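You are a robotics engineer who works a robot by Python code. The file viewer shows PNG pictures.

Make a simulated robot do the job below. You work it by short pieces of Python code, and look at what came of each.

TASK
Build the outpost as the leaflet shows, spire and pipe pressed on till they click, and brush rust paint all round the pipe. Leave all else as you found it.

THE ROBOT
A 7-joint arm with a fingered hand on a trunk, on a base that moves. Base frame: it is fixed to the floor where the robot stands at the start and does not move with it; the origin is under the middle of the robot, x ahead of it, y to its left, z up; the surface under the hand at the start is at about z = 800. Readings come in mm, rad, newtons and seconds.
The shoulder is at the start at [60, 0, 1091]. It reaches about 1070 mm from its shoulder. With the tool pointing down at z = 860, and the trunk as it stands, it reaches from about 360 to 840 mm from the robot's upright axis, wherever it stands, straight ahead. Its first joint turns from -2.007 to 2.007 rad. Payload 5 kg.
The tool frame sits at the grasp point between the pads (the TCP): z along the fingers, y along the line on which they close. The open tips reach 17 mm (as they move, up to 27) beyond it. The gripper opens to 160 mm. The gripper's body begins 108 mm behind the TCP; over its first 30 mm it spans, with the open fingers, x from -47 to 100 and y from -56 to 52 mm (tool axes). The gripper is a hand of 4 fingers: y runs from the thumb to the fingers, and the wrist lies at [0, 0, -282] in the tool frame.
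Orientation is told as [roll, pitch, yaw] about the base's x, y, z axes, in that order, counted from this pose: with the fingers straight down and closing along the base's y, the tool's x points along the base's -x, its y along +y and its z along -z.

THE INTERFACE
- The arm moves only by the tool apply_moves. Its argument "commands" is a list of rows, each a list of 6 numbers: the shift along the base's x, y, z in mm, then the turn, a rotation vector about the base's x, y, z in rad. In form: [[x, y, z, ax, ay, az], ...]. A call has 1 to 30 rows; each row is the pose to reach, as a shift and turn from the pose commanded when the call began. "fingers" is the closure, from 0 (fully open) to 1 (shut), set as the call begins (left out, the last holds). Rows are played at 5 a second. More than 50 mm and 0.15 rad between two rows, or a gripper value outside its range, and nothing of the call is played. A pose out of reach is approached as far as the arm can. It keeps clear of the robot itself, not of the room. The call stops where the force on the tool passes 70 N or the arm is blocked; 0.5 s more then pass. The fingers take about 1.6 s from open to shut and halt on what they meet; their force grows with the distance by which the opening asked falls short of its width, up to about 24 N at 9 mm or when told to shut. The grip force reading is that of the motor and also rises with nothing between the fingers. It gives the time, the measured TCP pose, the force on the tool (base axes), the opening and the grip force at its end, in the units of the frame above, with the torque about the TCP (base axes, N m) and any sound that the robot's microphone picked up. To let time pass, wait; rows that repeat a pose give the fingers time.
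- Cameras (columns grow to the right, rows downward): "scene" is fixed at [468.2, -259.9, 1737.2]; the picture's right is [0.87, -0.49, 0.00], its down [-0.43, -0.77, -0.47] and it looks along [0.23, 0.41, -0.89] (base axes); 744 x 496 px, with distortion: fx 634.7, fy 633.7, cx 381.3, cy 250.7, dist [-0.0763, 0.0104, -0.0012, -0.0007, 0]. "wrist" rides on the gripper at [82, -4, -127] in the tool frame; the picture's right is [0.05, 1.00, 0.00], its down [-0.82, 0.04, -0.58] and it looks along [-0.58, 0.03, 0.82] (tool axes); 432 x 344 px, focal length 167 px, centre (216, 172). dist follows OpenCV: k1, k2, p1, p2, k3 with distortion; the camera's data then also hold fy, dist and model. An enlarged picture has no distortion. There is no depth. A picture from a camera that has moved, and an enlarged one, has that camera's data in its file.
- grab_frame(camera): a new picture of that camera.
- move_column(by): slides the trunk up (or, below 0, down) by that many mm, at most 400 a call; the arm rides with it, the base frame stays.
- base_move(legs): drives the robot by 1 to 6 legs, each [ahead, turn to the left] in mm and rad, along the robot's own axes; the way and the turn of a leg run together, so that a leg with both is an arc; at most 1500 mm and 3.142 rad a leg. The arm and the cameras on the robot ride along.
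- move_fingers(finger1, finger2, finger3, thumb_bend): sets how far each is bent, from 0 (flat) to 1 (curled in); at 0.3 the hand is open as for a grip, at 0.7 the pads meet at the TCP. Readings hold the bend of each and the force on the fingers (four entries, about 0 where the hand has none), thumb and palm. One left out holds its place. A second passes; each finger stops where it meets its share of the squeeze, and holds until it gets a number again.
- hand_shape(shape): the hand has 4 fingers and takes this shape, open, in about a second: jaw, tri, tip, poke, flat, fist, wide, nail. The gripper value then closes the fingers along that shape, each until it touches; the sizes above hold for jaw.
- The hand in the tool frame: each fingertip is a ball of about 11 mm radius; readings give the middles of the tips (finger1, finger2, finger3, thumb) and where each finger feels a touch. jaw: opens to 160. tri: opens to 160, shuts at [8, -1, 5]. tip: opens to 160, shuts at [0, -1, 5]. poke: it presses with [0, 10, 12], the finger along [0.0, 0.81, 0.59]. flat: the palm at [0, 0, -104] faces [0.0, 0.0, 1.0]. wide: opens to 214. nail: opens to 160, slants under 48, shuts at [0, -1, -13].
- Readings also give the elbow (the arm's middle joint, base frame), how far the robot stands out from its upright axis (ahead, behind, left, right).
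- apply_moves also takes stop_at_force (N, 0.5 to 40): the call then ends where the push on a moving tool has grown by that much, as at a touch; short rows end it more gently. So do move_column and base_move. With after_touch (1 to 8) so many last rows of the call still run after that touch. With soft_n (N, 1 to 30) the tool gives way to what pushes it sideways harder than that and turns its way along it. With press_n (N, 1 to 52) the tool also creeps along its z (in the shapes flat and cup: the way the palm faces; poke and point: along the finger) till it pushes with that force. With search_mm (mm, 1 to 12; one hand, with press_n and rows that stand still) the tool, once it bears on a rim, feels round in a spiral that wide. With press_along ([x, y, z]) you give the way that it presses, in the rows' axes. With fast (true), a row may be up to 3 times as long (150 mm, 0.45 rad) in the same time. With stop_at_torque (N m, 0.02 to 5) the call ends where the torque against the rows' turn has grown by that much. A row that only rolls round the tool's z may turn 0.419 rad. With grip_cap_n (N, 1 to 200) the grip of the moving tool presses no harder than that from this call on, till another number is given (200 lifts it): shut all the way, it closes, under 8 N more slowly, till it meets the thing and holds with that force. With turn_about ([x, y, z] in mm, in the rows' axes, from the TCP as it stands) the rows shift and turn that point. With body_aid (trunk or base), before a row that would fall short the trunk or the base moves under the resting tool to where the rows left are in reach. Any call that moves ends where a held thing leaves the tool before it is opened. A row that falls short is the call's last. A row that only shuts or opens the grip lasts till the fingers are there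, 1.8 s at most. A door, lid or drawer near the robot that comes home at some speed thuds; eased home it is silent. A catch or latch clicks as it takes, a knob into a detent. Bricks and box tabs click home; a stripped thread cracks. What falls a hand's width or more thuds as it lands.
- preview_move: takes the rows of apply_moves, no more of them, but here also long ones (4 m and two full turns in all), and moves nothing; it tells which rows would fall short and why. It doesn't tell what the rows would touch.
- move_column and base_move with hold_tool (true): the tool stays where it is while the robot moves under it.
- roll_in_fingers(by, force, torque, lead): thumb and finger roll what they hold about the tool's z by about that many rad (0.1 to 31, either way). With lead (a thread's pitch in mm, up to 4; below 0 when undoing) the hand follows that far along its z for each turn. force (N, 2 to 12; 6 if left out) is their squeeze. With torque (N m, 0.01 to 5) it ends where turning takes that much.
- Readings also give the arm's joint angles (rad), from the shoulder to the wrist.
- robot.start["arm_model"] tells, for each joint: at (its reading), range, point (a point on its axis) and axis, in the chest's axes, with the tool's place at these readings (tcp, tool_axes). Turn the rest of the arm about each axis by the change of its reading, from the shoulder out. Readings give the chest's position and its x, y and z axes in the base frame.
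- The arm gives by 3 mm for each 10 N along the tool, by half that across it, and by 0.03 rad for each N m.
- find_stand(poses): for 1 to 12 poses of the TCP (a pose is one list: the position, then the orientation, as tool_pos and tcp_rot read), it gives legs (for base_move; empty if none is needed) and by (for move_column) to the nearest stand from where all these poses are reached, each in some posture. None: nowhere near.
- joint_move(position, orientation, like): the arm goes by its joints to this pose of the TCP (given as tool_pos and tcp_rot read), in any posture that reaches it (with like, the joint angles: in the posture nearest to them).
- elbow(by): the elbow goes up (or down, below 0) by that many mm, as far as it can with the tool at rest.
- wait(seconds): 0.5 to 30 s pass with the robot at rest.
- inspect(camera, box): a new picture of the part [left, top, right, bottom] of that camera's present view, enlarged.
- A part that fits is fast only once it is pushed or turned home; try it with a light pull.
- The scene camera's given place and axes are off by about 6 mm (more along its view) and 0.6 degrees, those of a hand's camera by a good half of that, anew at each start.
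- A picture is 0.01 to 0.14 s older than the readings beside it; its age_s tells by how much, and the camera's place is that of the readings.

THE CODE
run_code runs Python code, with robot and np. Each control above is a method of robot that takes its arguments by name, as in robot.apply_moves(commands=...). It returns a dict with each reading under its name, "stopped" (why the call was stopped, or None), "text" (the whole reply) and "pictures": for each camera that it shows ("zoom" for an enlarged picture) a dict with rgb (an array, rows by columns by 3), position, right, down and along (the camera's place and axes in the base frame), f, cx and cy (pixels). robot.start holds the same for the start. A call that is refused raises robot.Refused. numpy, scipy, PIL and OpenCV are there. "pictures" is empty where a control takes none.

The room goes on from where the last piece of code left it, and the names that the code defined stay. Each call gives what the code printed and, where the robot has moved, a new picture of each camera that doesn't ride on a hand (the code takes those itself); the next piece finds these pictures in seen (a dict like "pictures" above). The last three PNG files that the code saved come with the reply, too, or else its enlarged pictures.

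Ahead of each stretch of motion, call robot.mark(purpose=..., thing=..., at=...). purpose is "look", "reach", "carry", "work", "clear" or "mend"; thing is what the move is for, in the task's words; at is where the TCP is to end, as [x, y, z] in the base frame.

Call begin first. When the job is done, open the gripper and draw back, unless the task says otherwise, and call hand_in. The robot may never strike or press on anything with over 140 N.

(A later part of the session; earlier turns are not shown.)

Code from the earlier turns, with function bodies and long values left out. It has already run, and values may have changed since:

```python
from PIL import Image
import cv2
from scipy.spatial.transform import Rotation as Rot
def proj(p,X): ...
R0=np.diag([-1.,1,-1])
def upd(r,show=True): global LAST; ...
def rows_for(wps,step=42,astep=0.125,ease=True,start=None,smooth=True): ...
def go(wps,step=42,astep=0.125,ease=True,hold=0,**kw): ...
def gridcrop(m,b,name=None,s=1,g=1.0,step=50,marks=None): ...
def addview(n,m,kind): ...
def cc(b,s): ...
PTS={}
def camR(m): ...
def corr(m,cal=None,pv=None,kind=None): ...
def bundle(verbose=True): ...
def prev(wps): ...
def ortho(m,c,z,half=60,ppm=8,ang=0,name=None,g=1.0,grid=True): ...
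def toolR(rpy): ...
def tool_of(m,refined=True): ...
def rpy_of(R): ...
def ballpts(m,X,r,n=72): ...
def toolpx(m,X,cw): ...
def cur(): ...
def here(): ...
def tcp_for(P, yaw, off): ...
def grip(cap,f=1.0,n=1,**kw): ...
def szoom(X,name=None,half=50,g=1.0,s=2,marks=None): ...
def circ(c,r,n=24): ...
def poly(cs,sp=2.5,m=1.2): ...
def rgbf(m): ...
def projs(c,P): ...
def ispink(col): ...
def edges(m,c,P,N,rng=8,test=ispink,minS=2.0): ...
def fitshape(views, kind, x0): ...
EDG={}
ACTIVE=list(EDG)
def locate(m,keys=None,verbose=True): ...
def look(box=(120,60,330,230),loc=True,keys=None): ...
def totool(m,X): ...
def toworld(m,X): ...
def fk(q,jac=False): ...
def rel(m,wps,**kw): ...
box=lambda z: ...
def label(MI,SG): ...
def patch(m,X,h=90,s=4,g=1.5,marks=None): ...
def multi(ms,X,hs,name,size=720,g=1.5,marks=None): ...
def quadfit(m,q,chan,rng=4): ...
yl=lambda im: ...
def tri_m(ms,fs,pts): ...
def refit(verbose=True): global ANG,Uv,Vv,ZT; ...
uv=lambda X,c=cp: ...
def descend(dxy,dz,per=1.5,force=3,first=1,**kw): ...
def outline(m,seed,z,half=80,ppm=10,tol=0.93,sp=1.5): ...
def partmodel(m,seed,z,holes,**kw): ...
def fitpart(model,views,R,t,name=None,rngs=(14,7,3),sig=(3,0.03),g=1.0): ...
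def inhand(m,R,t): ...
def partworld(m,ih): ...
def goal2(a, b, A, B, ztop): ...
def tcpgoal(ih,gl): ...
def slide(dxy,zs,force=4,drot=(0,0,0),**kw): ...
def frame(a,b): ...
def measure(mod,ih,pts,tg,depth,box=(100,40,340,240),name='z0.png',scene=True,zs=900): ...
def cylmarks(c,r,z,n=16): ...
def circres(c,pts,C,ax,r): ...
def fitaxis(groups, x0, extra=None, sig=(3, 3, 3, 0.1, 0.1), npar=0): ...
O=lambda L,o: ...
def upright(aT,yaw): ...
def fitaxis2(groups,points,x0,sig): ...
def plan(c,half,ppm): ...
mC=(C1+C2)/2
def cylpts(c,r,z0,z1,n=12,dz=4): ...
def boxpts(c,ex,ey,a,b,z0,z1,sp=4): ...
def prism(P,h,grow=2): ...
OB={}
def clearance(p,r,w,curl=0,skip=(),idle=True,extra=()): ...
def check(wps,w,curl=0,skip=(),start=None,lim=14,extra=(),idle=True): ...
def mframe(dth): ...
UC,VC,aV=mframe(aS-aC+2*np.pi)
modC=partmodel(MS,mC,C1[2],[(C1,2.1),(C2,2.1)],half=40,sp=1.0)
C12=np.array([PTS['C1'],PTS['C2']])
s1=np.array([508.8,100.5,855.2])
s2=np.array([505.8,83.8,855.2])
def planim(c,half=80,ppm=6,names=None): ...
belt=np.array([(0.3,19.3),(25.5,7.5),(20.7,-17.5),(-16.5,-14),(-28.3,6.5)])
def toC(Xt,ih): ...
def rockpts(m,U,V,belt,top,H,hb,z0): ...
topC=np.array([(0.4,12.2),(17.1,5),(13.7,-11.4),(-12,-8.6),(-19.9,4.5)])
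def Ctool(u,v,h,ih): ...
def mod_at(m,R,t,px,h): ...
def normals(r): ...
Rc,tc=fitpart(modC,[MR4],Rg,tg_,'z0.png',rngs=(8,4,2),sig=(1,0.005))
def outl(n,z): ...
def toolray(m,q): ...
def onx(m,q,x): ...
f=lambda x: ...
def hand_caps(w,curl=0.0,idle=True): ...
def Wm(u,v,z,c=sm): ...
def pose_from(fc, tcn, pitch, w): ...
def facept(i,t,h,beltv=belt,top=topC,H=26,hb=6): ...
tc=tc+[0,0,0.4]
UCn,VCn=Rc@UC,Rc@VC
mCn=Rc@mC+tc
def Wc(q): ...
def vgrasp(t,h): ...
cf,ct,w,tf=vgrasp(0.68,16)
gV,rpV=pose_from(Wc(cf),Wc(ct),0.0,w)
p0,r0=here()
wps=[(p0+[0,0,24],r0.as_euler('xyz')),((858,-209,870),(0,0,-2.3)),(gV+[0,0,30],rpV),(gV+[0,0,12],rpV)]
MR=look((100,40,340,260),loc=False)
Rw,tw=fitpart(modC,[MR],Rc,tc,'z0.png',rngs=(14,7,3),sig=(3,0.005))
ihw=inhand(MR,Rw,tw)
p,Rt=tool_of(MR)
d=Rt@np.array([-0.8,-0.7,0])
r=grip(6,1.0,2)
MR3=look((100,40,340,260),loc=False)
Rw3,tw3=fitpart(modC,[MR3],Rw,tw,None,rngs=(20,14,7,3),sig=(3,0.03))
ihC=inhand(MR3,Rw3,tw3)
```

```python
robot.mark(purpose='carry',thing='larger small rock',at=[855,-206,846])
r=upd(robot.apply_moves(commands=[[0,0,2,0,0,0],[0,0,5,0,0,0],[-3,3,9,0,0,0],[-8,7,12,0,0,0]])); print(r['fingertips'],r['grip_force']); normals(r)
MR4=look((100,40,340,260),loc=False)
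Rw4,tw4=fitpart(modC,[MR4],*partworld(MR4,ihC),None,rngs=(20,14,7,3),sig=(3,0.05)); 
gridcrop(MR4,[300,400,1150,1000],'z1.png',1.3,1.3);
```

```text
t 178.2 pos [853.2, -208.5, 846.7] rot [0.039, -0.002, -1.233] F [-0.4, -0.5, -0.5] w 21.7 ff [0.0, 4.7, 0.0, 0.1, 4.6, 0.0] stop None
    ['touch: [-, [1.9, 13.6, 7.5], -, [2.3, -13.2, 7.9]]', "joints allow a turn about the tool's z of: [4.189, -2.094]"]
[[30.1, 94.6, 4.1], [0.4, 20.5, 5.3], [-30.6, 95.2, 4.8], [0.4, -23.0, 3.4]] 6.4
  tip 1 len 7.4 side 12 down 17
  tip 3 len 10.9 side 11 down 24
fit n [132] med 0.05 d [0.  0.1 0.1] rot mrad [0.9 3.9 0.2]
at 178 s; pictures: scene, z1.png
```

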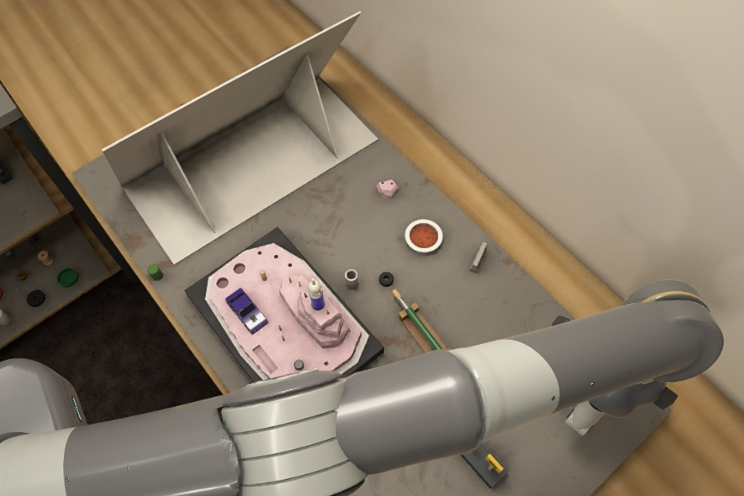

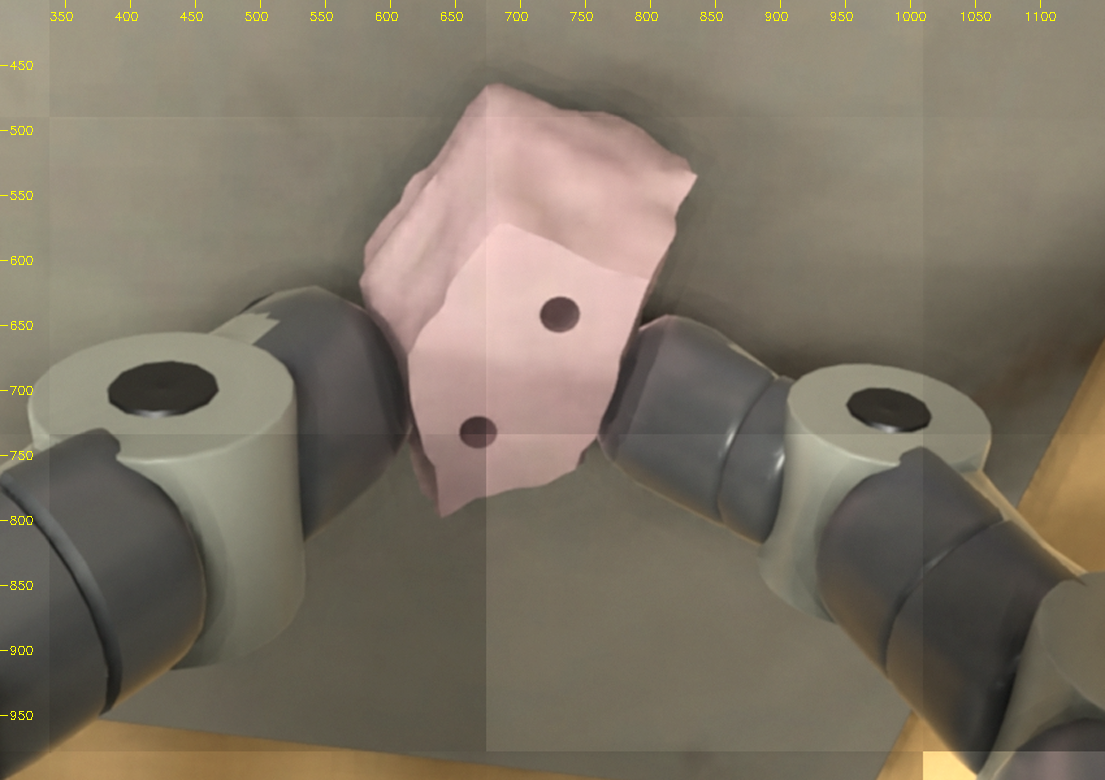

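```python
ihC=inhand(MR4,Rw4,tw4)
z0=tool_of(MR3)[0][2]; print(z0)
rp=(0.037,0.002,-1.65)
robot.mark(purpose='carry',thing='larger small rock',at=[797,-148,float(z0)])
wps=[((825,-178,850),(0.037,0.002,-1.45)),((797,-148,z0+7),rp),((797,-148,z0+3),rp)]
check(wps,22,1,skip=('rockC',))
go(wps,step=20,astep=0.1)
p,r0=here()
r=slide((0,0),[(p[2]-z0)*0.6,p[2]-z0,p[2]-z0+0.5],force=1.5)
MR5=look((100,40,340,260),loc=False); Rc,tc=fitpart(modC,[MR5],*partworld(MR5,ihC),'z0.png',rngs=(14,7,3),sig=(3,0.05)); print(C12@Rc.T+tc,Rot.from_matrix(Rc).as_rotvec()*1000)
```

```text
834.2166929277709
clear: {}
t 179.8 pos [799.3, -147.9, 837.8] rot [0.038, -0.004, -1.653] F [-0.4, 0.2, 0.2] w 21.7 ff [0.0, 4.5, 0.1, 0.1, 4.6, 0.0] stop None
    ['touch: [-, [1.5, 13.5, 7.4], -, [2.2, -13.2, 6.5]]', "joints allow a turn about the tool's z of: [4.712, -2.967]"]
here [ 796.7 -146.5  837.5] [0.0378, -0.0014, -1.6526]
t 181.0 pos [799.5, -146.1, 833.4] rot [0.036, -0.002, -1.652] F [-0.2, 0.5, 0.6] w 22.1 ff [0.0, 5.2, 0.0, 0.1, 4.9, 0.0] stop stopped in row 3: the force on the tool changed by as much as was asked; the commanded pose now lies on the row's line, as far along as the tool got
    ['touch: [-, [1.8, 12.8, 7.9], -, [2.0, -13.5, 7.4]]', "joints allow a turn about the tool's z of: [4.712, -2.967]", "stopped in row 3: the force on the tool changed by as much as was asked; the commanded pose now lies on the row's line, as far along as the tool got"]
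fit n [125] med 0.19 d [0.2 0.1 0.2] rot mrad [ 4.7  6.2 -0.8]
[[ 805.2 -131.5  839.7]
 [ 795.8 -145.8  839.7]] [   6.3    2.6 -339.6]
at 181 s; pictures: scene, z0.png
```

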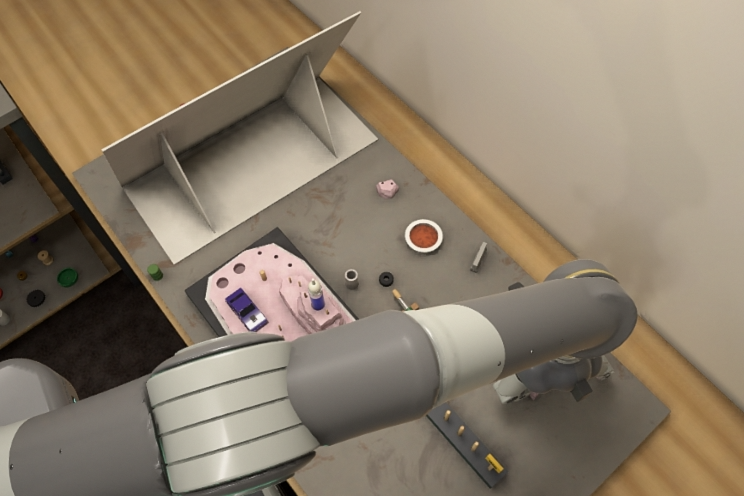

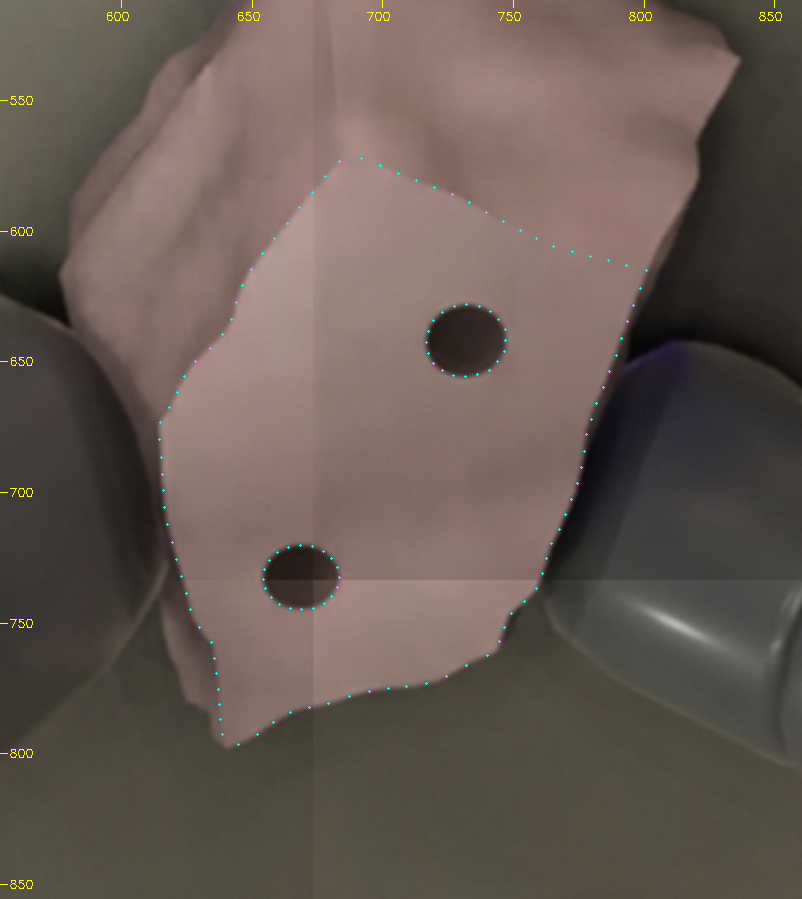

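```python
th=Rot.from_matrix(Rc).as_rotvec()[2]; mCn=Rc@mC+tc; mCn[2]=mC[2]; Rc=Rot.from_rotvec([0,0,th]).as_matrix(); tc=mCn-Rc@mC
UCn,VCn=Rc@UC,Rc@VC; OB['rockC']=rockpts(mCn,UCn,VCn,belt,topC,26,10.5,813.3)
cf,ct,w,tf=vgrasp(0.6,18.5); gV,rpV=pose_from(Wc(cf),Wc(ct),0.42,w); print(cf,ct,gV,rpV,w,tf)
p0,r0=cur(); wps=[(gV,rpV)]; print(prev(wps)); check(wps,36,0)
rows=[[0]*6]*2+rows_for(wps,10,0.11); rows.append(rows[-1])
robot.mark(purpose='reach',thing='larger small rock',at=[float(x) for x in gV])
r=upd(robot.apply_moves(commands=rows,fingers=1-36/160)); print(r['fingertips'])
MR=look((100,40,340,260),loc=False)
Rw,tw=fitpart(modC,[MR],Rc,tc,'z0.png',rngs=(14,7,3),sig=(3,0.005)); ihw=inhand(MR,Rw,tw)
print('finger goal in tool',Ctool(*cf,ihw),'thumb goal',Ctool(*ct,ihw))
gridcrop(MR,[300,400,1150,1000],'z1.png',1.3,1.3);
```

```text
[ -6.5 -20.6  21.1] [-12.8  20.3  21.4] [ 799.8 -150.2  839.2] (np.float64(0.03832338697494664), 0.42, np.float64(-1.6431470148425644)) 20.083935372455056 0.7300000000000005
every row is in reach
clear: {'rockC': (3.1, 'f2tip', [799, -148, 836])}
t 183.8 pos [799.8, -148.8, 837.0] rot [0.038, 0.419, -1.644] F [0.4, 0.1, 0.4] w 35.6 ff [0.0, 0.1, 0.0, 0.0, 0.0, 0.0] stop None
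    ["joints allow a turn about the tool's z of: [4.887, -2.618]"]
[[29.6, 123.9, -15.2], [0.2, 27.8, 5.9], [-29.7, 125.3, -15.4], [-0.2, -29.6, 4.1]]
fit n [132] med 0.23 d [-0.7 -0.8 -1.2] rot mrad [ 0.1 -0.   0.2]
finger goal in tool [ 0.1 19.4  5.7] thumb goal [  0.1 -22.    3.7]
at 184 s; pictures: scene, z0.png, z1.png
```

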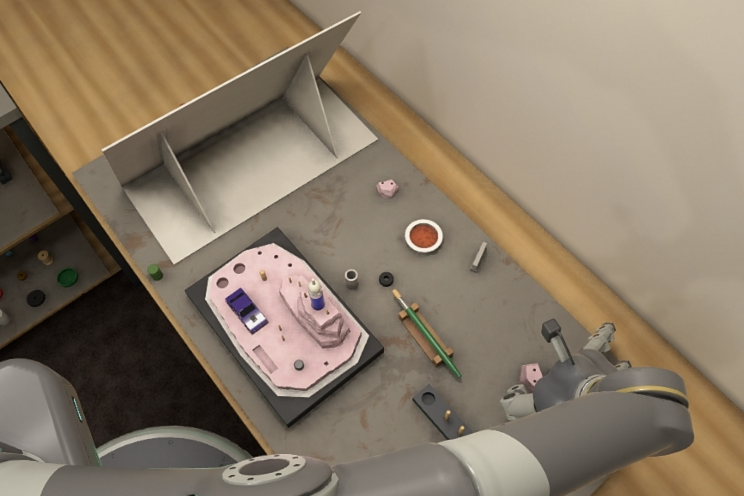

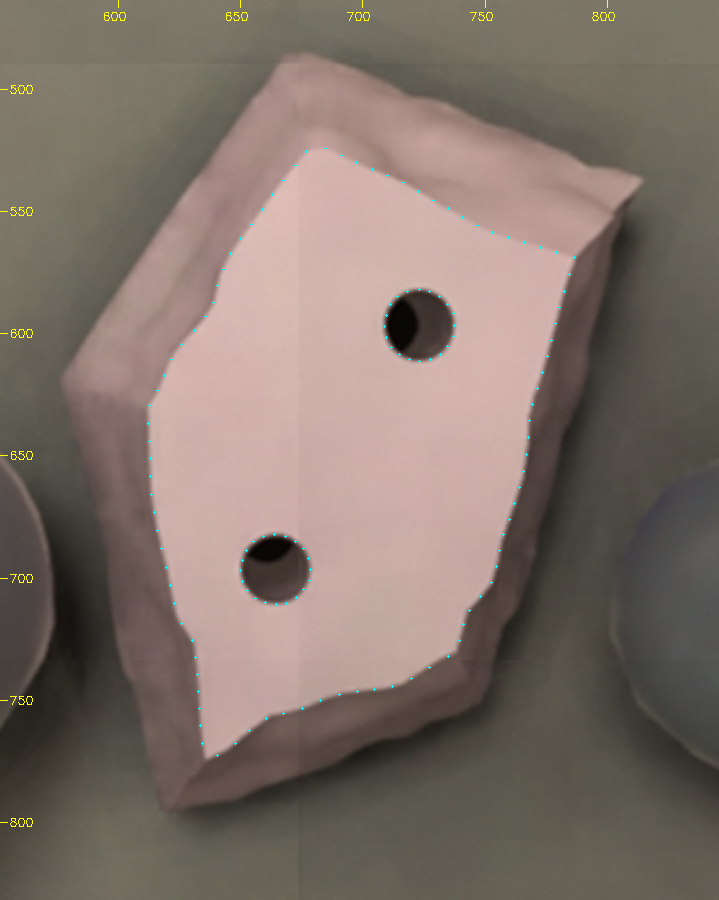

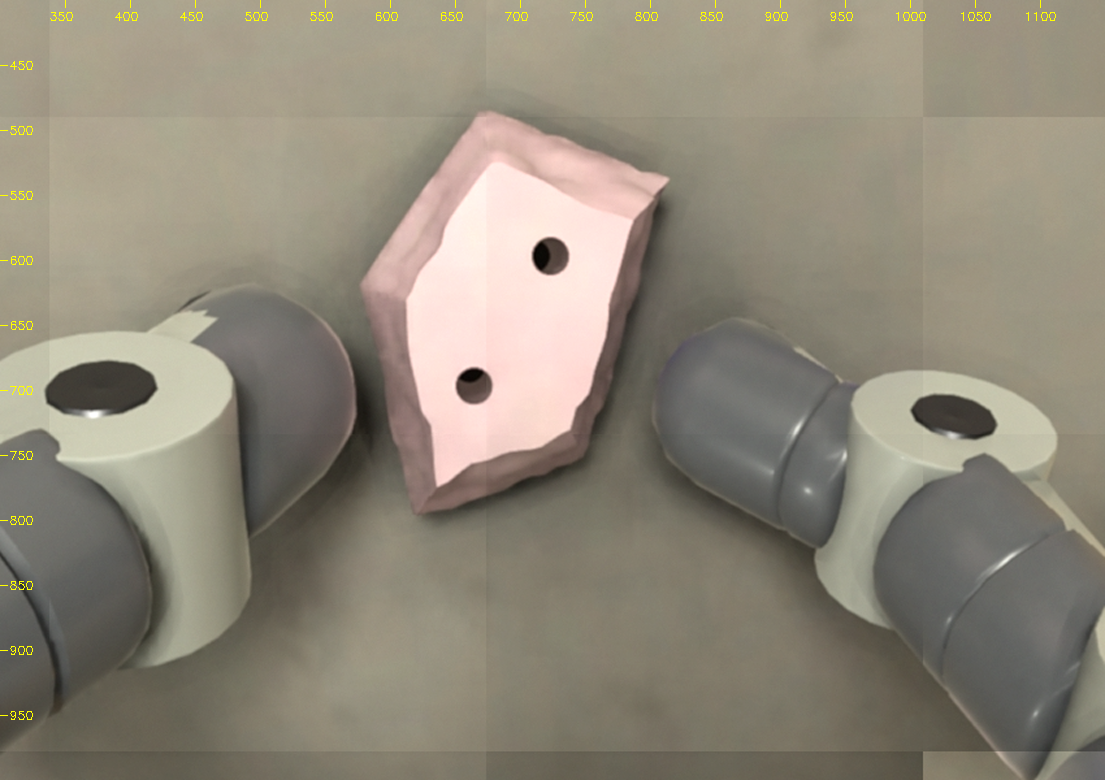

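```python
r=grip(6,1.0,2); normals(r)
MR3=look((100,40,340,260),loc=False); S=szoom(mCn,None,30)
Rw3,tw3=fitpart(modC,[MR3],Rw,tw,None,rngs=(20,14,7,3),sig=(3,0.03)); ihC=inhand(MR3,Rw3,tw3)
print(toC(r['fingertips'][1],ihC),toC(r['fingertips'][3],ihC), 'tilt',Rw3[:2,2]*1000)
gridcrop(MR3,[300,400,1150,1000],'z1.png',1.3,1.3);
glC=goal2(C12[1],C12[0],s1,s2,867+26); pP,rP=tcpgoal(ihC,glC); print(pP,rP.as_euler('xyz'))
print({n:(round(float(d),1),nm) for n,(d,nm) in clearance(pP,rP,20,1,skip=('rockC',)).items() if d<15})
```

```text
t 185.4 pos [799.7, -148.7, 836.7] rot [0.037, 0.418, -1.644] F [-0.8, -0.2, 0.0] w 19.5 ff [0.0, 4.2, 0.1, 0.0, 4.2, 0.1] stop None
    ['mean force: [-0.19, 0.06, 0.11]', 'touch: [-, [1.7, 11.0, 9.5], -, [0.8, -14.0, 8.2]]', "joints allow a turn about the tool's z of: [4.887, -2.618]"]
   grip 6.0 [[30.1, 108.3, -2.8], [0.2, 19.8, 5.8], [-30.2, 110.2, -2.6], [-0.1, -23.3, 4.3]] [0.16, 0.66, 0.14, 0.65]
  tip 1 len 9.7 side 10 down 23
  tip 3 len 10.1 side 6 down 23
fit n [132] med 0.24 d [-0.4  0.3  0. ] rot mrad [ 2.9 -2.6 10.5]
[ -6.6 -21.2  20.7] [-12.8  21.5  20.6] tilt [-2.6 -3. ]
[503.5 103.2 892.3] [0.  0.4 1.9]
{'slab': (4.2, 'thtip'), 'rockD': (3.9, 'thmid'), 'rockA': (4.5, 'thmid'), 'dowels': (12.4, 'thmid'), 'sdow': (10.3, 'thtip')}
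at 185 s; pictures: scene, z1.png
```

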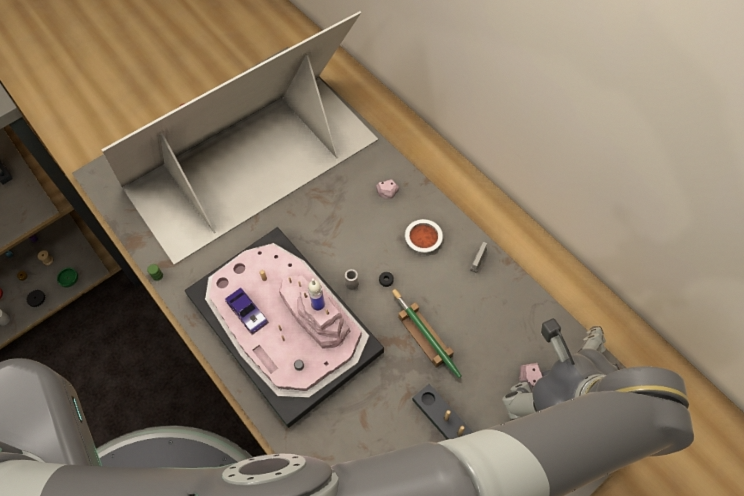

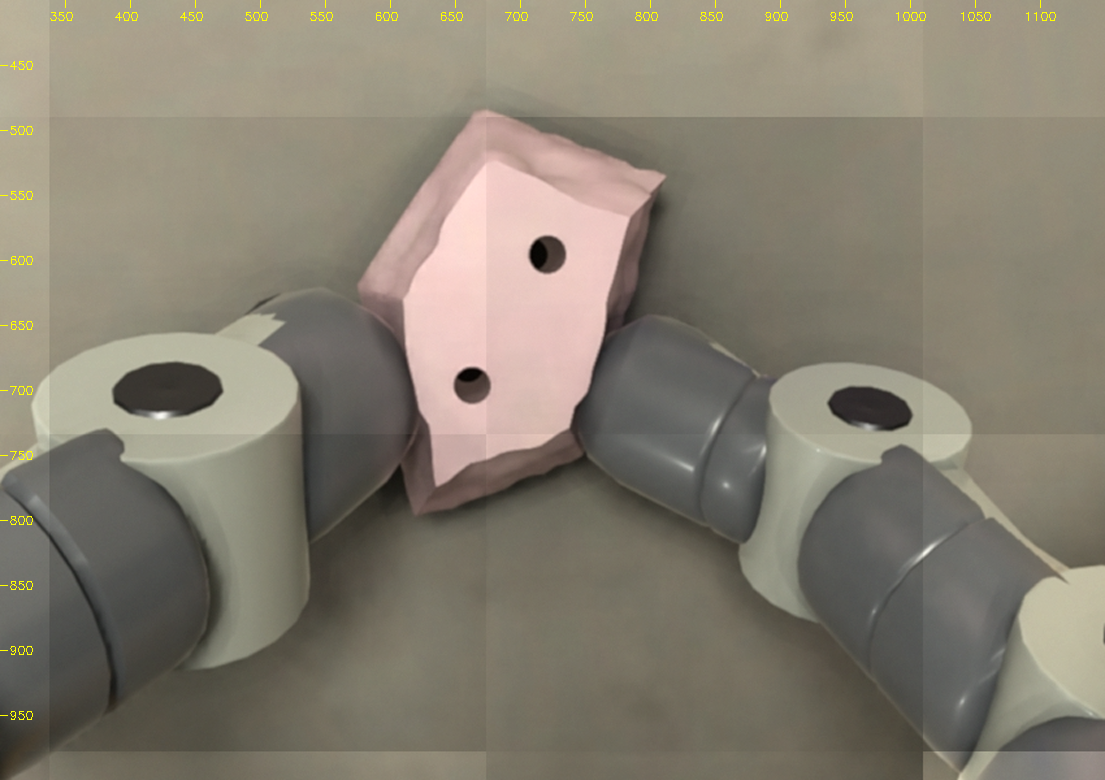

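```python
rq=rP.as_euler('xyz'); rq[2]-=2*np.pi; ro,pi_=rq[0],rq[1]
exC=[('rock',Ctool(-20,2,9,ihC),Ctool(15,-3,9,ihC),14)]
p0,r0=cur(); e0=r0.as_euler('xyz')
wps=[(p0+[0,0,12],e0),(p0+[-15,8,50],(ro,pi_,-1.85)),((700,-100,925),(ro,pi_,-2.55)),((580,-45,930),(ro,pi_,-3.45)),((478,25,928),(ro,pi_,-4.15)),((472,85,918),rq),(pP+[-8,-2,13],rq),(pP+[0,0,10],rq)]
check(wps,20,1,skip=('rockC',),extra=exC,lim=20); print(prev(wps+[(pP,rq)])); print(len(rows_for(wps,30,0.135)))
```

```text
clear: {'sdow': (-0.5, 'rock', [504, 103, 902]), 'rockD': (6.1, 'thtip', [504, 103, 902]), 'rockA': (6.5, 'thmid', [504, 103, 902]), 'slab': (11.8, 'thnail', [504, 103, 902]), 'car': (12.1, 'rock', [504, 103, 902]), 'dowels': (12.4, 'thmid', [504, 103, 902]), 'tower': (15.2, 'thprox', [520, -4, 929]), 'base': (16.8, 'rock', [504, 103, 902])}
every row is in reach
24
at 185 s; pictures: scene
```

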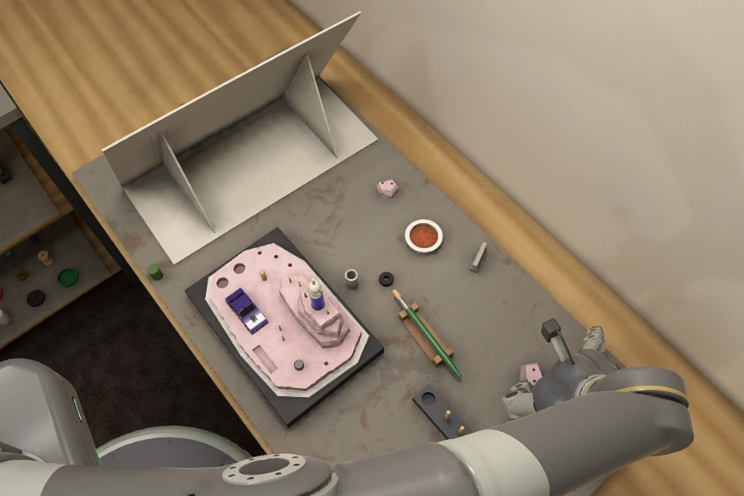

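```python
wps=[(p0+[0,0,12],e0),(p0+[-15,8,50],(ro,pi_,-1.85)),((700,-110,925),(ro,pi_,-2.55)),((570,-68,930),(ro,pi_,-3.45)),((472,10,928),(ro,pi_,-4.15)),((470,80,918),rq),(pP+[-10,-4,14],rq),(pP+[-3,-1,11],rq)]
check(wps,20,1,skip=('rockC',),extra=exC,lim=20)
rows=rows_for(wps[:-1],30,0.135); rows=[[0,0,4,0,0,0]]+rows+[rows_for(wps,1000,10,ease=False)[-1]]*2; print(len(rows))
robot.mark(purpose='carry',thing='larger small rock',at=[float(x) for x in pP])
r=upd(robot.apply_moves(commands=rows)); normals(r)
m,Rk,tk,err=measure(modC,ihC,[C12[1],C12[0]],[s1,s2],26,name='z0.png')
gridcrop(m,[0,0,9999,9999],'z1.png',0.9,1.2);
```

```text
clear: {'sdow': (0.5, 'rock', [501, 102, 903]), 'rockD': (8.8, 'thtip', [501, 102, 903]), 'rockA': (9.1, 'thmid', [501, 102, 903]), 'car': (12.6, 'rock', [501, 102, 903]), 'dowels': (14.1, 'thmid', [501, 102, 903]), 'slab': (14.8, 'thnail', [501, 102, 903]), 'base': (17.8, 'rock', [501, 102, 903])}
27
t 193.0 pos [501.4, 104.9, 902.7] rot [0.038, 0.418, 1.889] F [0.6, -0.7, -0.5] w 18.6 ff [0.1, 4.1, 0.0, 0.0, 4.0, 0.1] stop None
    ['touch: [-, [0.9, 9.7, 9.1], -, [0.3, -12.6, 7.8]]', "joints allow a turn about the tool's z of: [1.396, -6.283]"]
  tip 1 len 9.0 side 2 down 23
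  tip 3 len 10.0 side 3 down 18
locate n 65 med 0.29 pv [-0.7 -0.7 -0.2] [-0.7  0.   0.5]
fit n [132] med 0.01 d [ 0.3 -0.5 -0.9] rot mrad [ 5.7  0.9 15.2]
fit n [132, 132] med 0.42 d [-0.1 -0.  -0.6] rot mrad [5.  8.7 1.1]
top z [903.2 903.1] err top [-2.6 -0.2 -2.3 -0.4] err bottom [-2.9 -0.  -2.7 -0.2] tilt [14.2 -8. ]
at 193 s; pictures: scene, z0.png, z1.png
```

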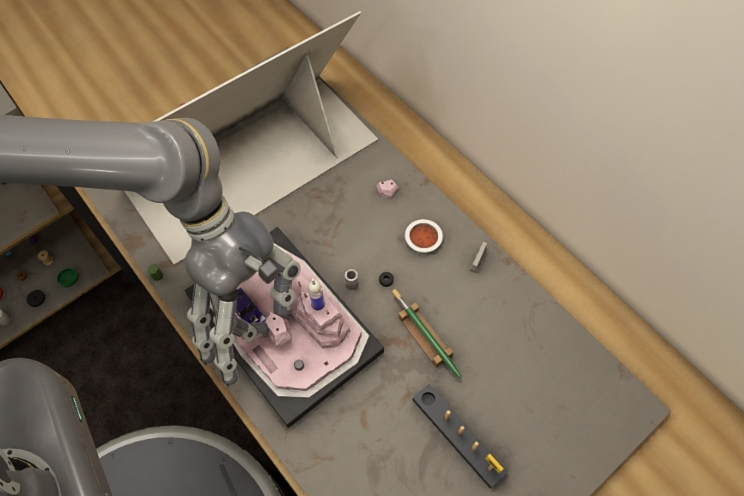

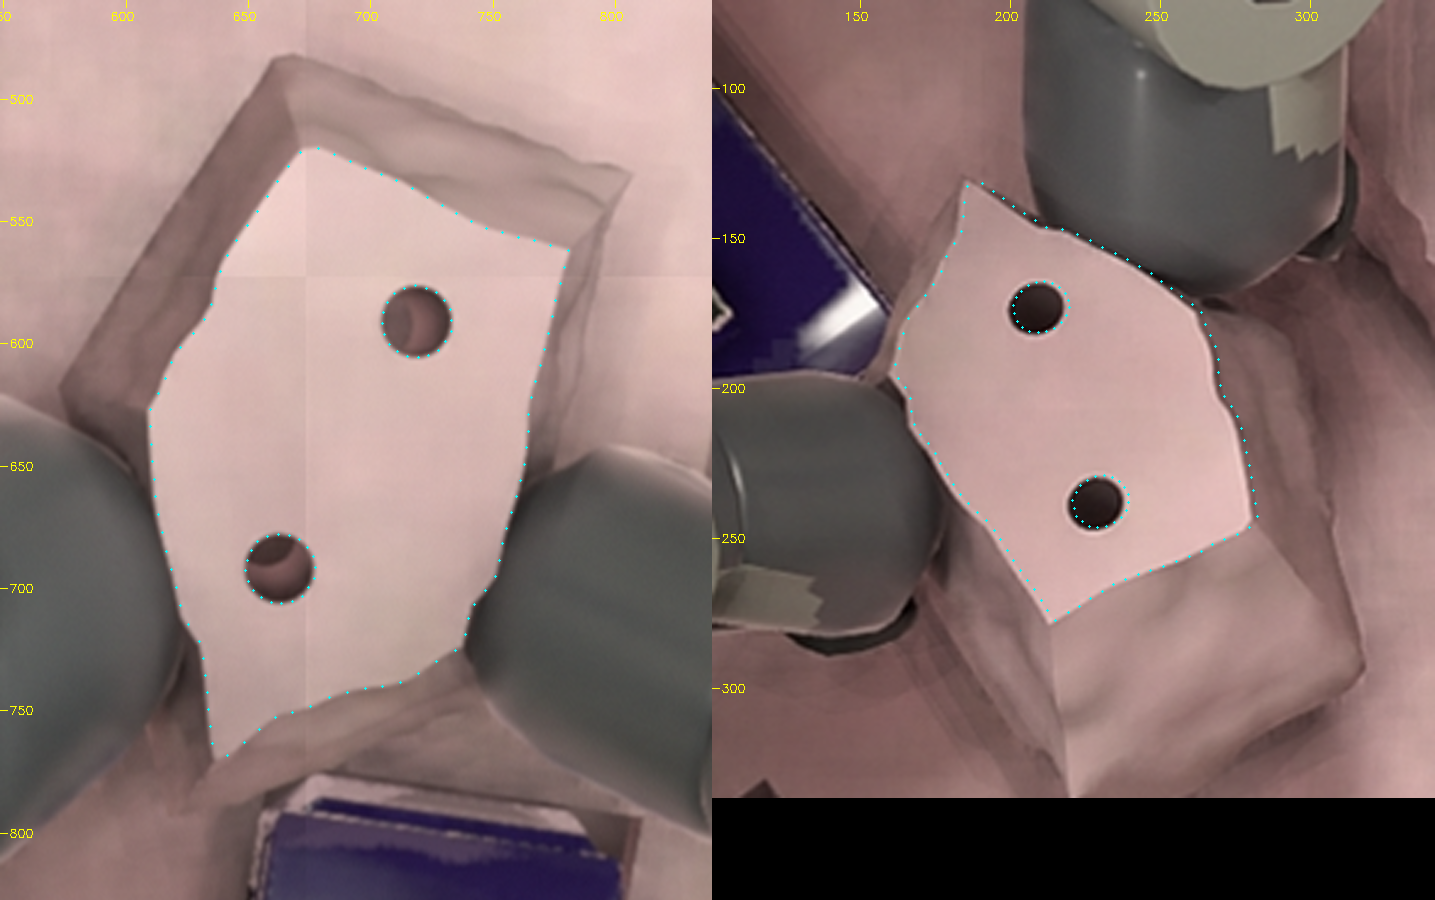

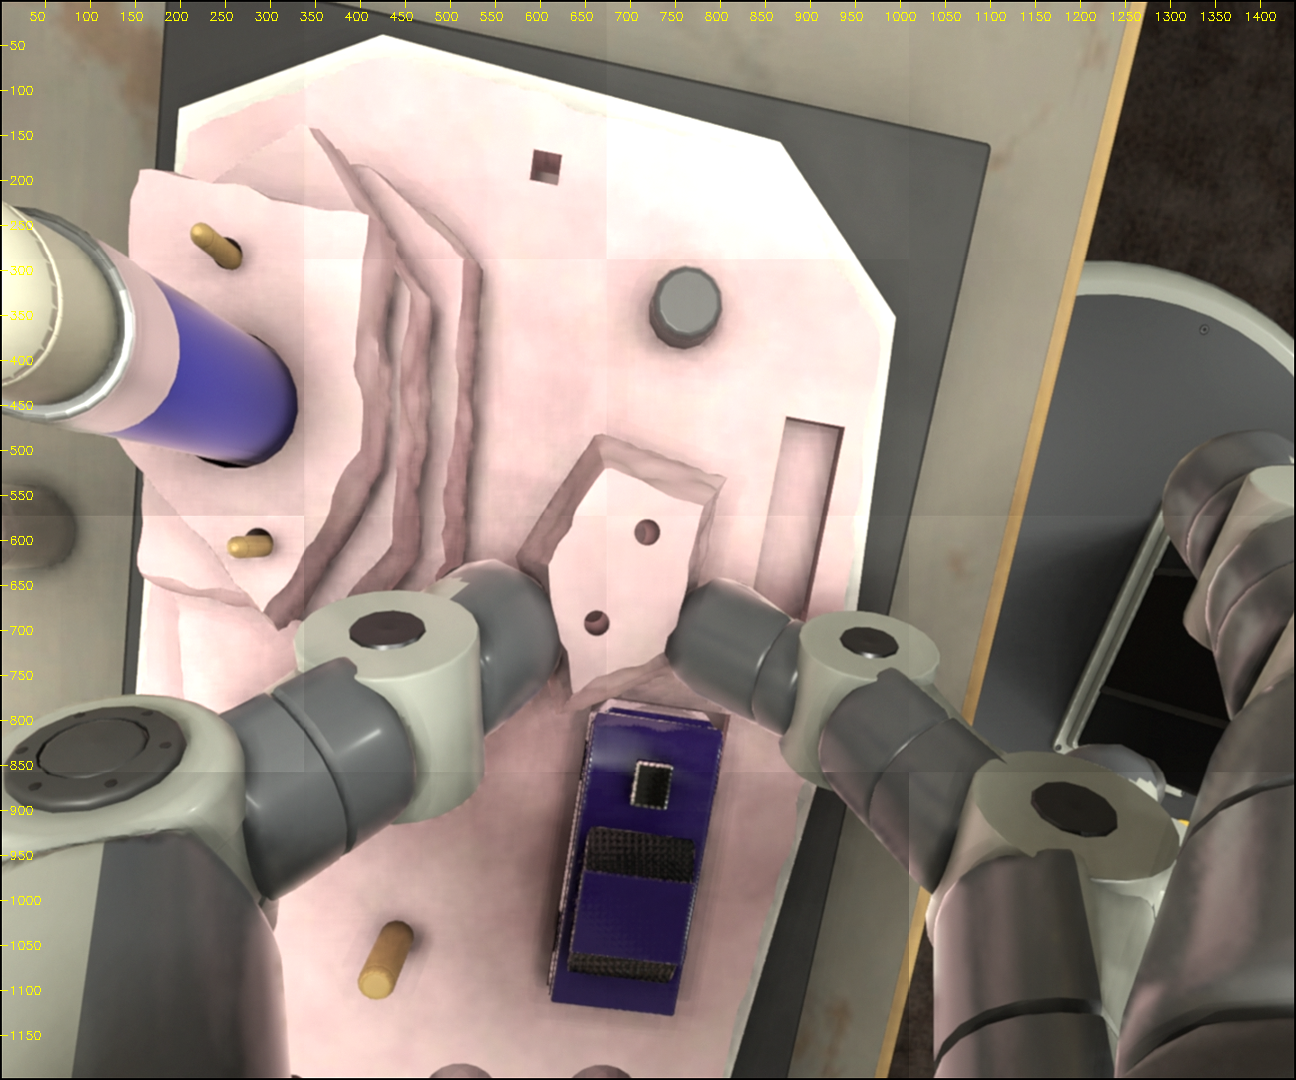

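```python
print(ACTIVE,{k:len(v[0]) for k,v in EDG.items()})
mk=[PTS[k] for k in('PL3','PL4','Tt','Pt','b1','b2','b3','b4','c3','c4','L1t','L2t','sq')]
c=corr(m); ims=[]
for k in('PL4','Tt','Pt','b3','b4','sq','c4','L2t'):
    u,v=proj(c,PTS[k]); ims.append(cv2.resize(gridcrop(m,[u-45,v-45,u+45,v+45],None,4,0.9,step=20,marks=[proj(c,X) for X in mk]+[proj(c,X) for kk in EDG for X in EDG[kk][0][::2]]),(360,360)))
Image.fromarray(np.vstack([np.hstack(ims[:4]),np.hstack(ims[4:])])).save('z0.png')
```

```text
['h1', 'h2', 'h3', 'hg', 'hr', 'sq', 'car', 'slot'] {'h1': 24, 'h2': 24, 'h3': 24, 'hg': 24, 'hr': 24, 'sq': 30, 'car': 20, 'slot': 18}
at 193 s; pictures: z0.png
```

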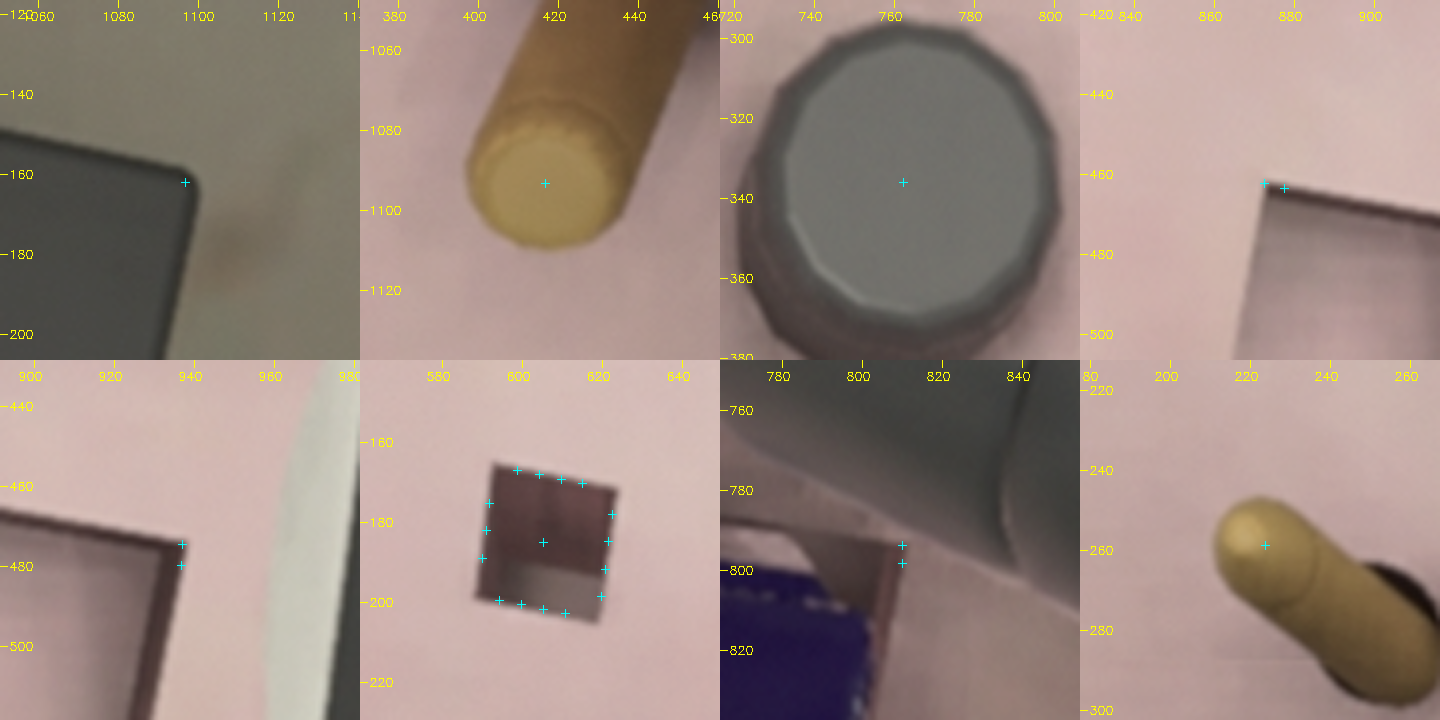

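```python
MPEG=m
ihC=inhand(m,Rk,tk)
r=upd(robot.apply_moves(commands=[[1.4,0,-1.2,0,0,0],[2.6,0.1,-2.4,0,0,0],[2.6,0.1,-2.4,0,0,0]]))
m,Rk,tk,err=measure(modC,ihC,[C12[1],C12[0]],[s1,s2],26,name='z0.png')
H=C12@Rk.T+tk; mk=sum([cylmarks(h-26*Rk[:,2],2.1,(h-26*Rk[:,2])[2],20) for h in H],[])
im=gridcrop(m,[630,560,760,720],None,6,1.5).copy()
for X in mk: u,v=proj(corr(m),X); cv2.circle(im,(int((u-630+.5)*6),int((v-560+.5)*6)),1,(0,255,255),-1)
for s_ in(s1,s2): u,v=proj(corr(m),[s_[0],s_[1],872.5]); cv2.drawMarker(im,(int((u-630+.5)*6),int((v-560+.5)*6)),(255,255,0),0,14,1)
Image.fromarray(im).save('z1.png')
```

```text
t 193.6 pos [504.9, 104.6, 900.8] rot [0.038, 0.416, 1.891] F [0.1, 1.0, 0.7] w 18.6 ff [0.0, 4.1, 0.0, 0.0, 4.0, 0.1] stop None
    ['touch: [-, [1.0, 10.0, 8.9], -, [1.1, -13.5, 8.5]]', "joints allow a turn about the tool's z of: [1.396, -6.283]"]
locate n 56 med 0.48 pv [-0.  -0.1  0.5] [-0.3  0.  -0.9]
fit n [132] med 0.01 d [ 0.1 -0.   0.6] rot mrad [ 1.1 -1.2 -1.4]
fit n [132, 132] med 0.25 d [-0.1  0.  -0.4] rot mrad [ -0.5 -19.7   0.2]
top z [901.  900.8] err top [ 0.5 -1.6  0.8 -1.8] err bottom [ 0.7 -1.4  1.  -1.5] tilt [ -7.3 -10.3]
at 194 s; pictures: scene, z0.png, z1.png
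```

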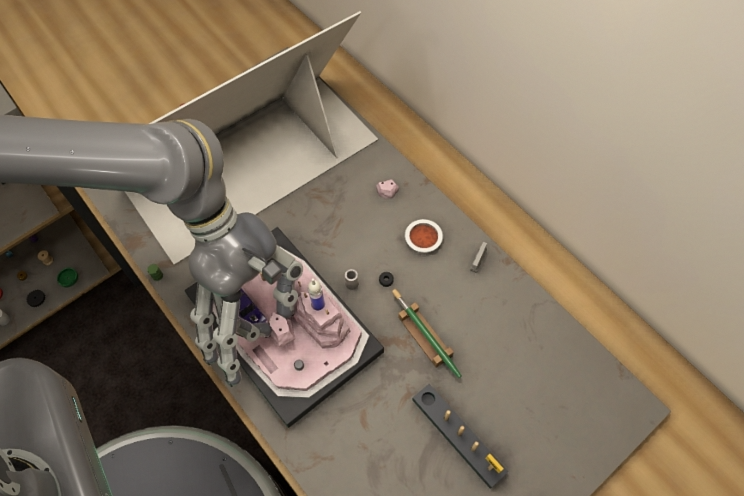

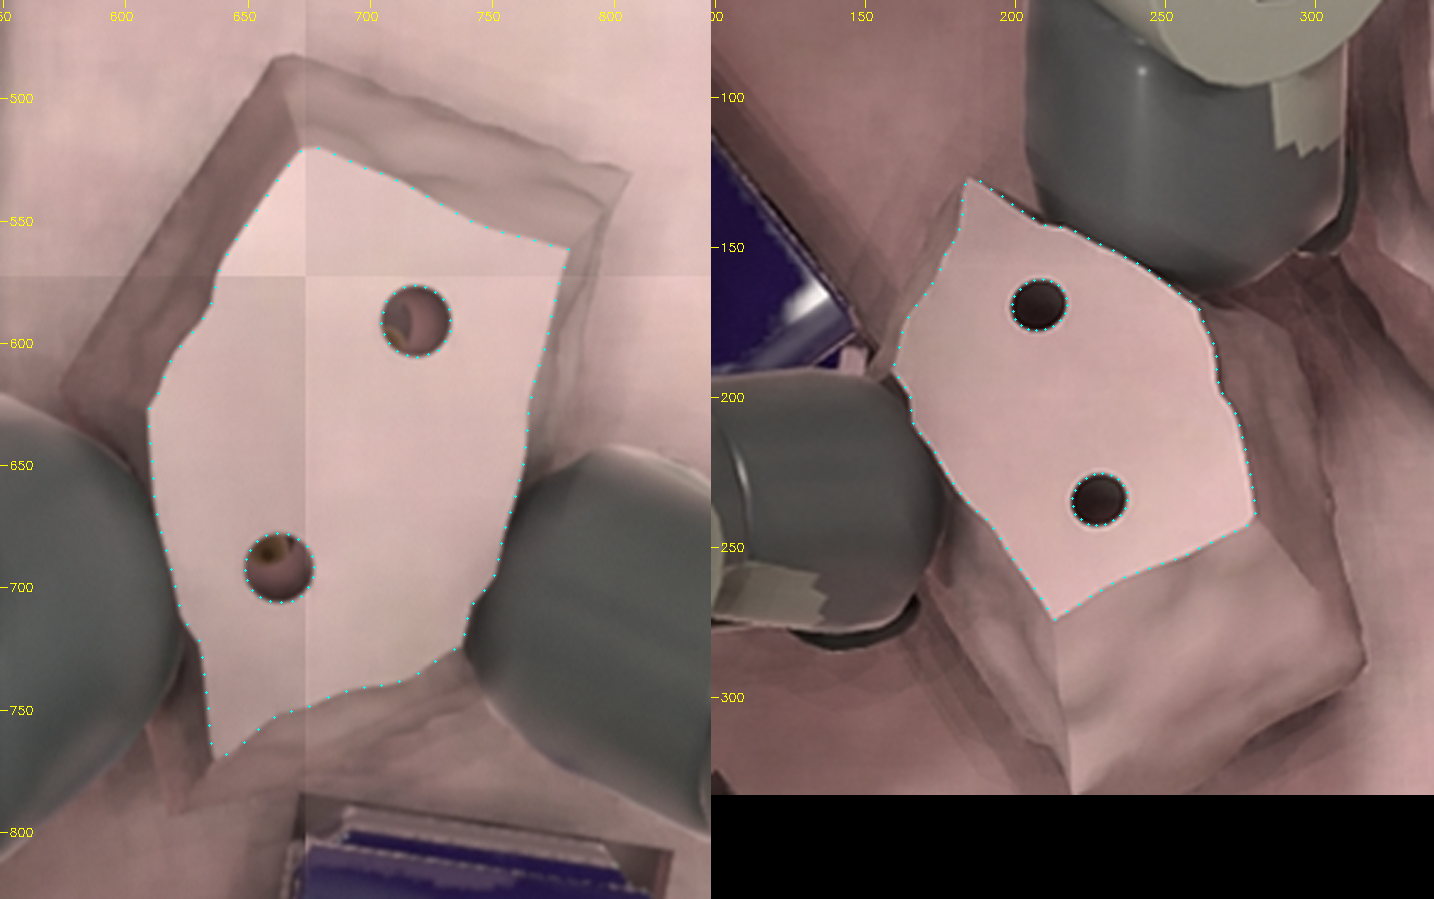

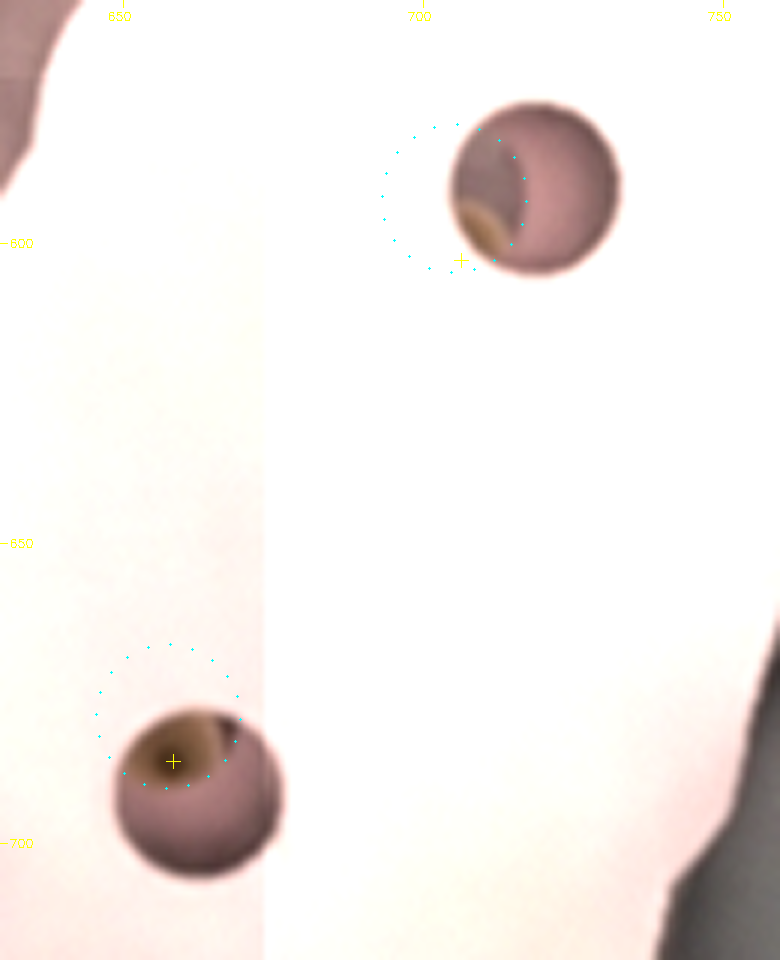

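```python
def showholes(m,Rk,tk,H0,H,tg,ztip,name='z1.png'):
    Hh=H0@Rk.T+tk; mk=sum([cylmarks(h-H*Rk[:,2],2.1,(h-H*Rk[:,2])[2],20) for h in Hh],[])
    q=projs(corr(m),Hh); lo=(q.min(0)-35).astype(int); hi=(q.max(0)+35).astype(int)
    im=gridcrop(m,[*lo,*hi],None,5,1.3).copy()
    for X in mk: u,v=proj(corr(m),X); cv2.circle(im,(int((u-lo[0]+.5)*5),int((v-lo[1]+.5)*5)),1,(0,255,255),-1)
    for s_ in tg: u,v=proj(corr(m),[s_[0],s_[1],ztip]); cv2.drawMarker(im,(int((u-lo[0]+.5)*5),int((v-lo[1]+.5)*5)),(255,255,0),0,14,1)
    Image.fromarray(im).save(name)
r=slide((-0.55,0.95),[0.8,1.6,1.6],force=2)
m,Rk,tk,err=measure(modC,ihC,[C12[1],C12[0]],[s1,s2],26,name=None)
showholes(m,Rk,tk,C12,26,[s1,s2],872.5)
```

```text
t 194.4 pos [502.6, 104.5, 898.9] rot [0.037, 0.415, 1.89] F [-0.4, 0.2, -0.1] w 18.6 ff [0.0, 4.0, 0.0, 0.0, 4.1, 0.0] stop None
    ['touch: [-, [0.9, 10.6, 9.2], -, [0.7, -13.1, 8.1]]', "joints allow a turn about the tool's z of: [1.396, -6.283]"]
locate n 56 med 0.47 pv [-0.7 -1.3  0.9] [-0.8  0.6 -1.6]
fit n [132] med 0.01 d [ 0.1 -0.   0.6] rot mrad [ 0.5 -1.7 -1.4]
fit n [132, 132] med 0.24 d [-0.1  0.  -0.1] rot mrad [ -2.6 -18.4   0.4]
top z [900.3 900.1] err top [-0.5 -0.9 -0.3 -1.1] err bottom [-0.4 -0.7 -0.1 -0.8] tilt [-7.6 -9.5]
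at 194 s; pictures: scene, z1.png
```

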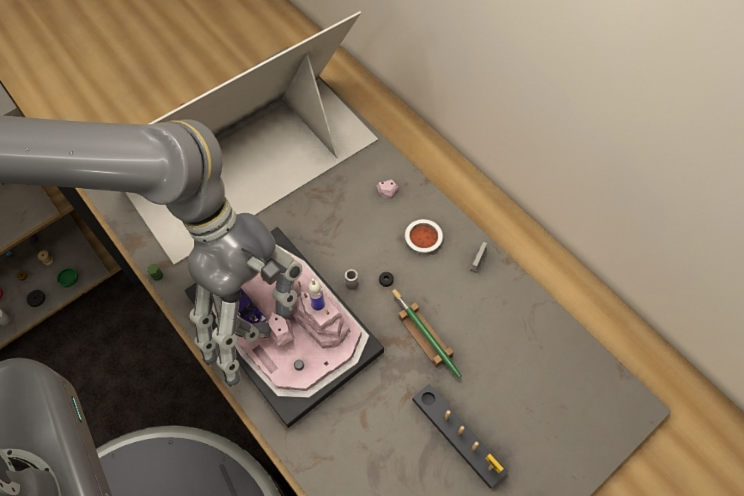

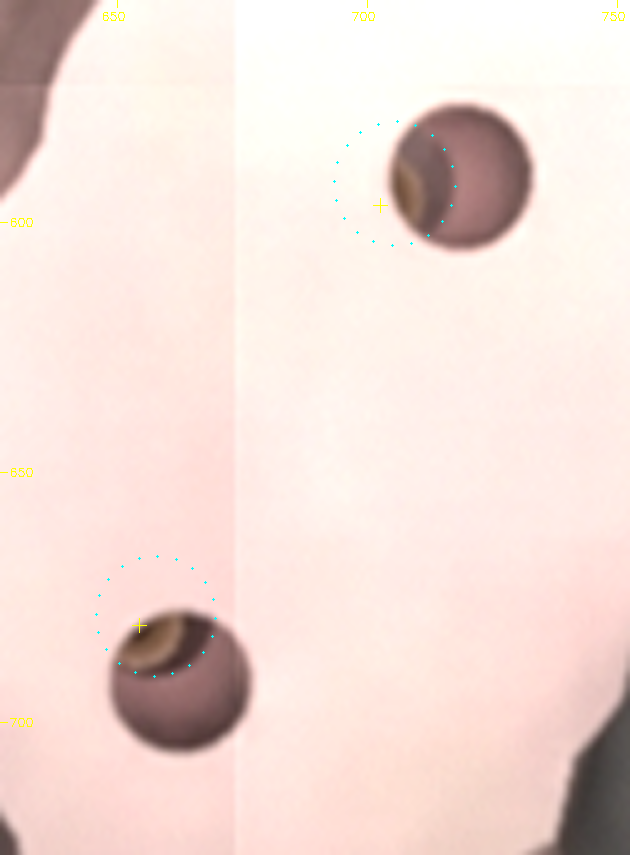

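```python
r=slide((0.4,0.35),[1,2,3,4,5,6,7,8,8],force=2.5)
m,Rk,tk,err=measure(modC,ihC,[C12[1],C12[0]],[s1,s2],26,name=None)
showholes(m,Rk,tk,C12,26,[s1,s2],872.5)
p,Rt=tool_of(m); print({n:(round(float(d),1),nm) for n,(d,nm) in clearance(p,Rot.from_matrix(Rt@R0.T),18.6,1,skip=('rockC',)).items() if d<15})
S=szoom([520,100,885],'z0.png',30,1.2,2.5)
```

```text
t 196.4 pos [505.7, 105.1, 892.3] rot [0.037, 0.415, 1.89] F [0.3, 0.3, 0.0] w 18.6 ff [0.0, 4.3, 0.1, 0.0, 3.8, 0.1] stop None
    ['touch: [-, [0.7, 9.6, 9.6], -, [0.9, -11.4, 8.2]]', "joints allow a turn about the tool's z of: [1.396, -6.283]"]
locate n 58 med 0.5 pv [-0.4 -0.7  1.5] [-0.7  0.8 -1.5]
fit n [132] med 0.13 d [ 0.1 -0.1  0.5] rot mrad [-2.3 -6.2 -6.1]
fit n [132, 132] med 0.25 d [-0.1  0.  -0.3] rot mrad [  2.3 -13.7  -0.1]
top z [892.9 892.7] err top [ 0.5 -0.3  0.6 -0.4] err bottom [ 0.7  0.   0.8 -0.1] tilt [ -6.5 -11.3]
{'slab': (5.2, 'thtip'), 'rockD': (4.6, 'thtip'), 'rockA': (4.7, 'thmid'), 'dowels': (12.6, 'thmid'), 'sdow': (10.8, 'thtip')}
at 196 s; pictures: scene, z1.png, z0.png
```

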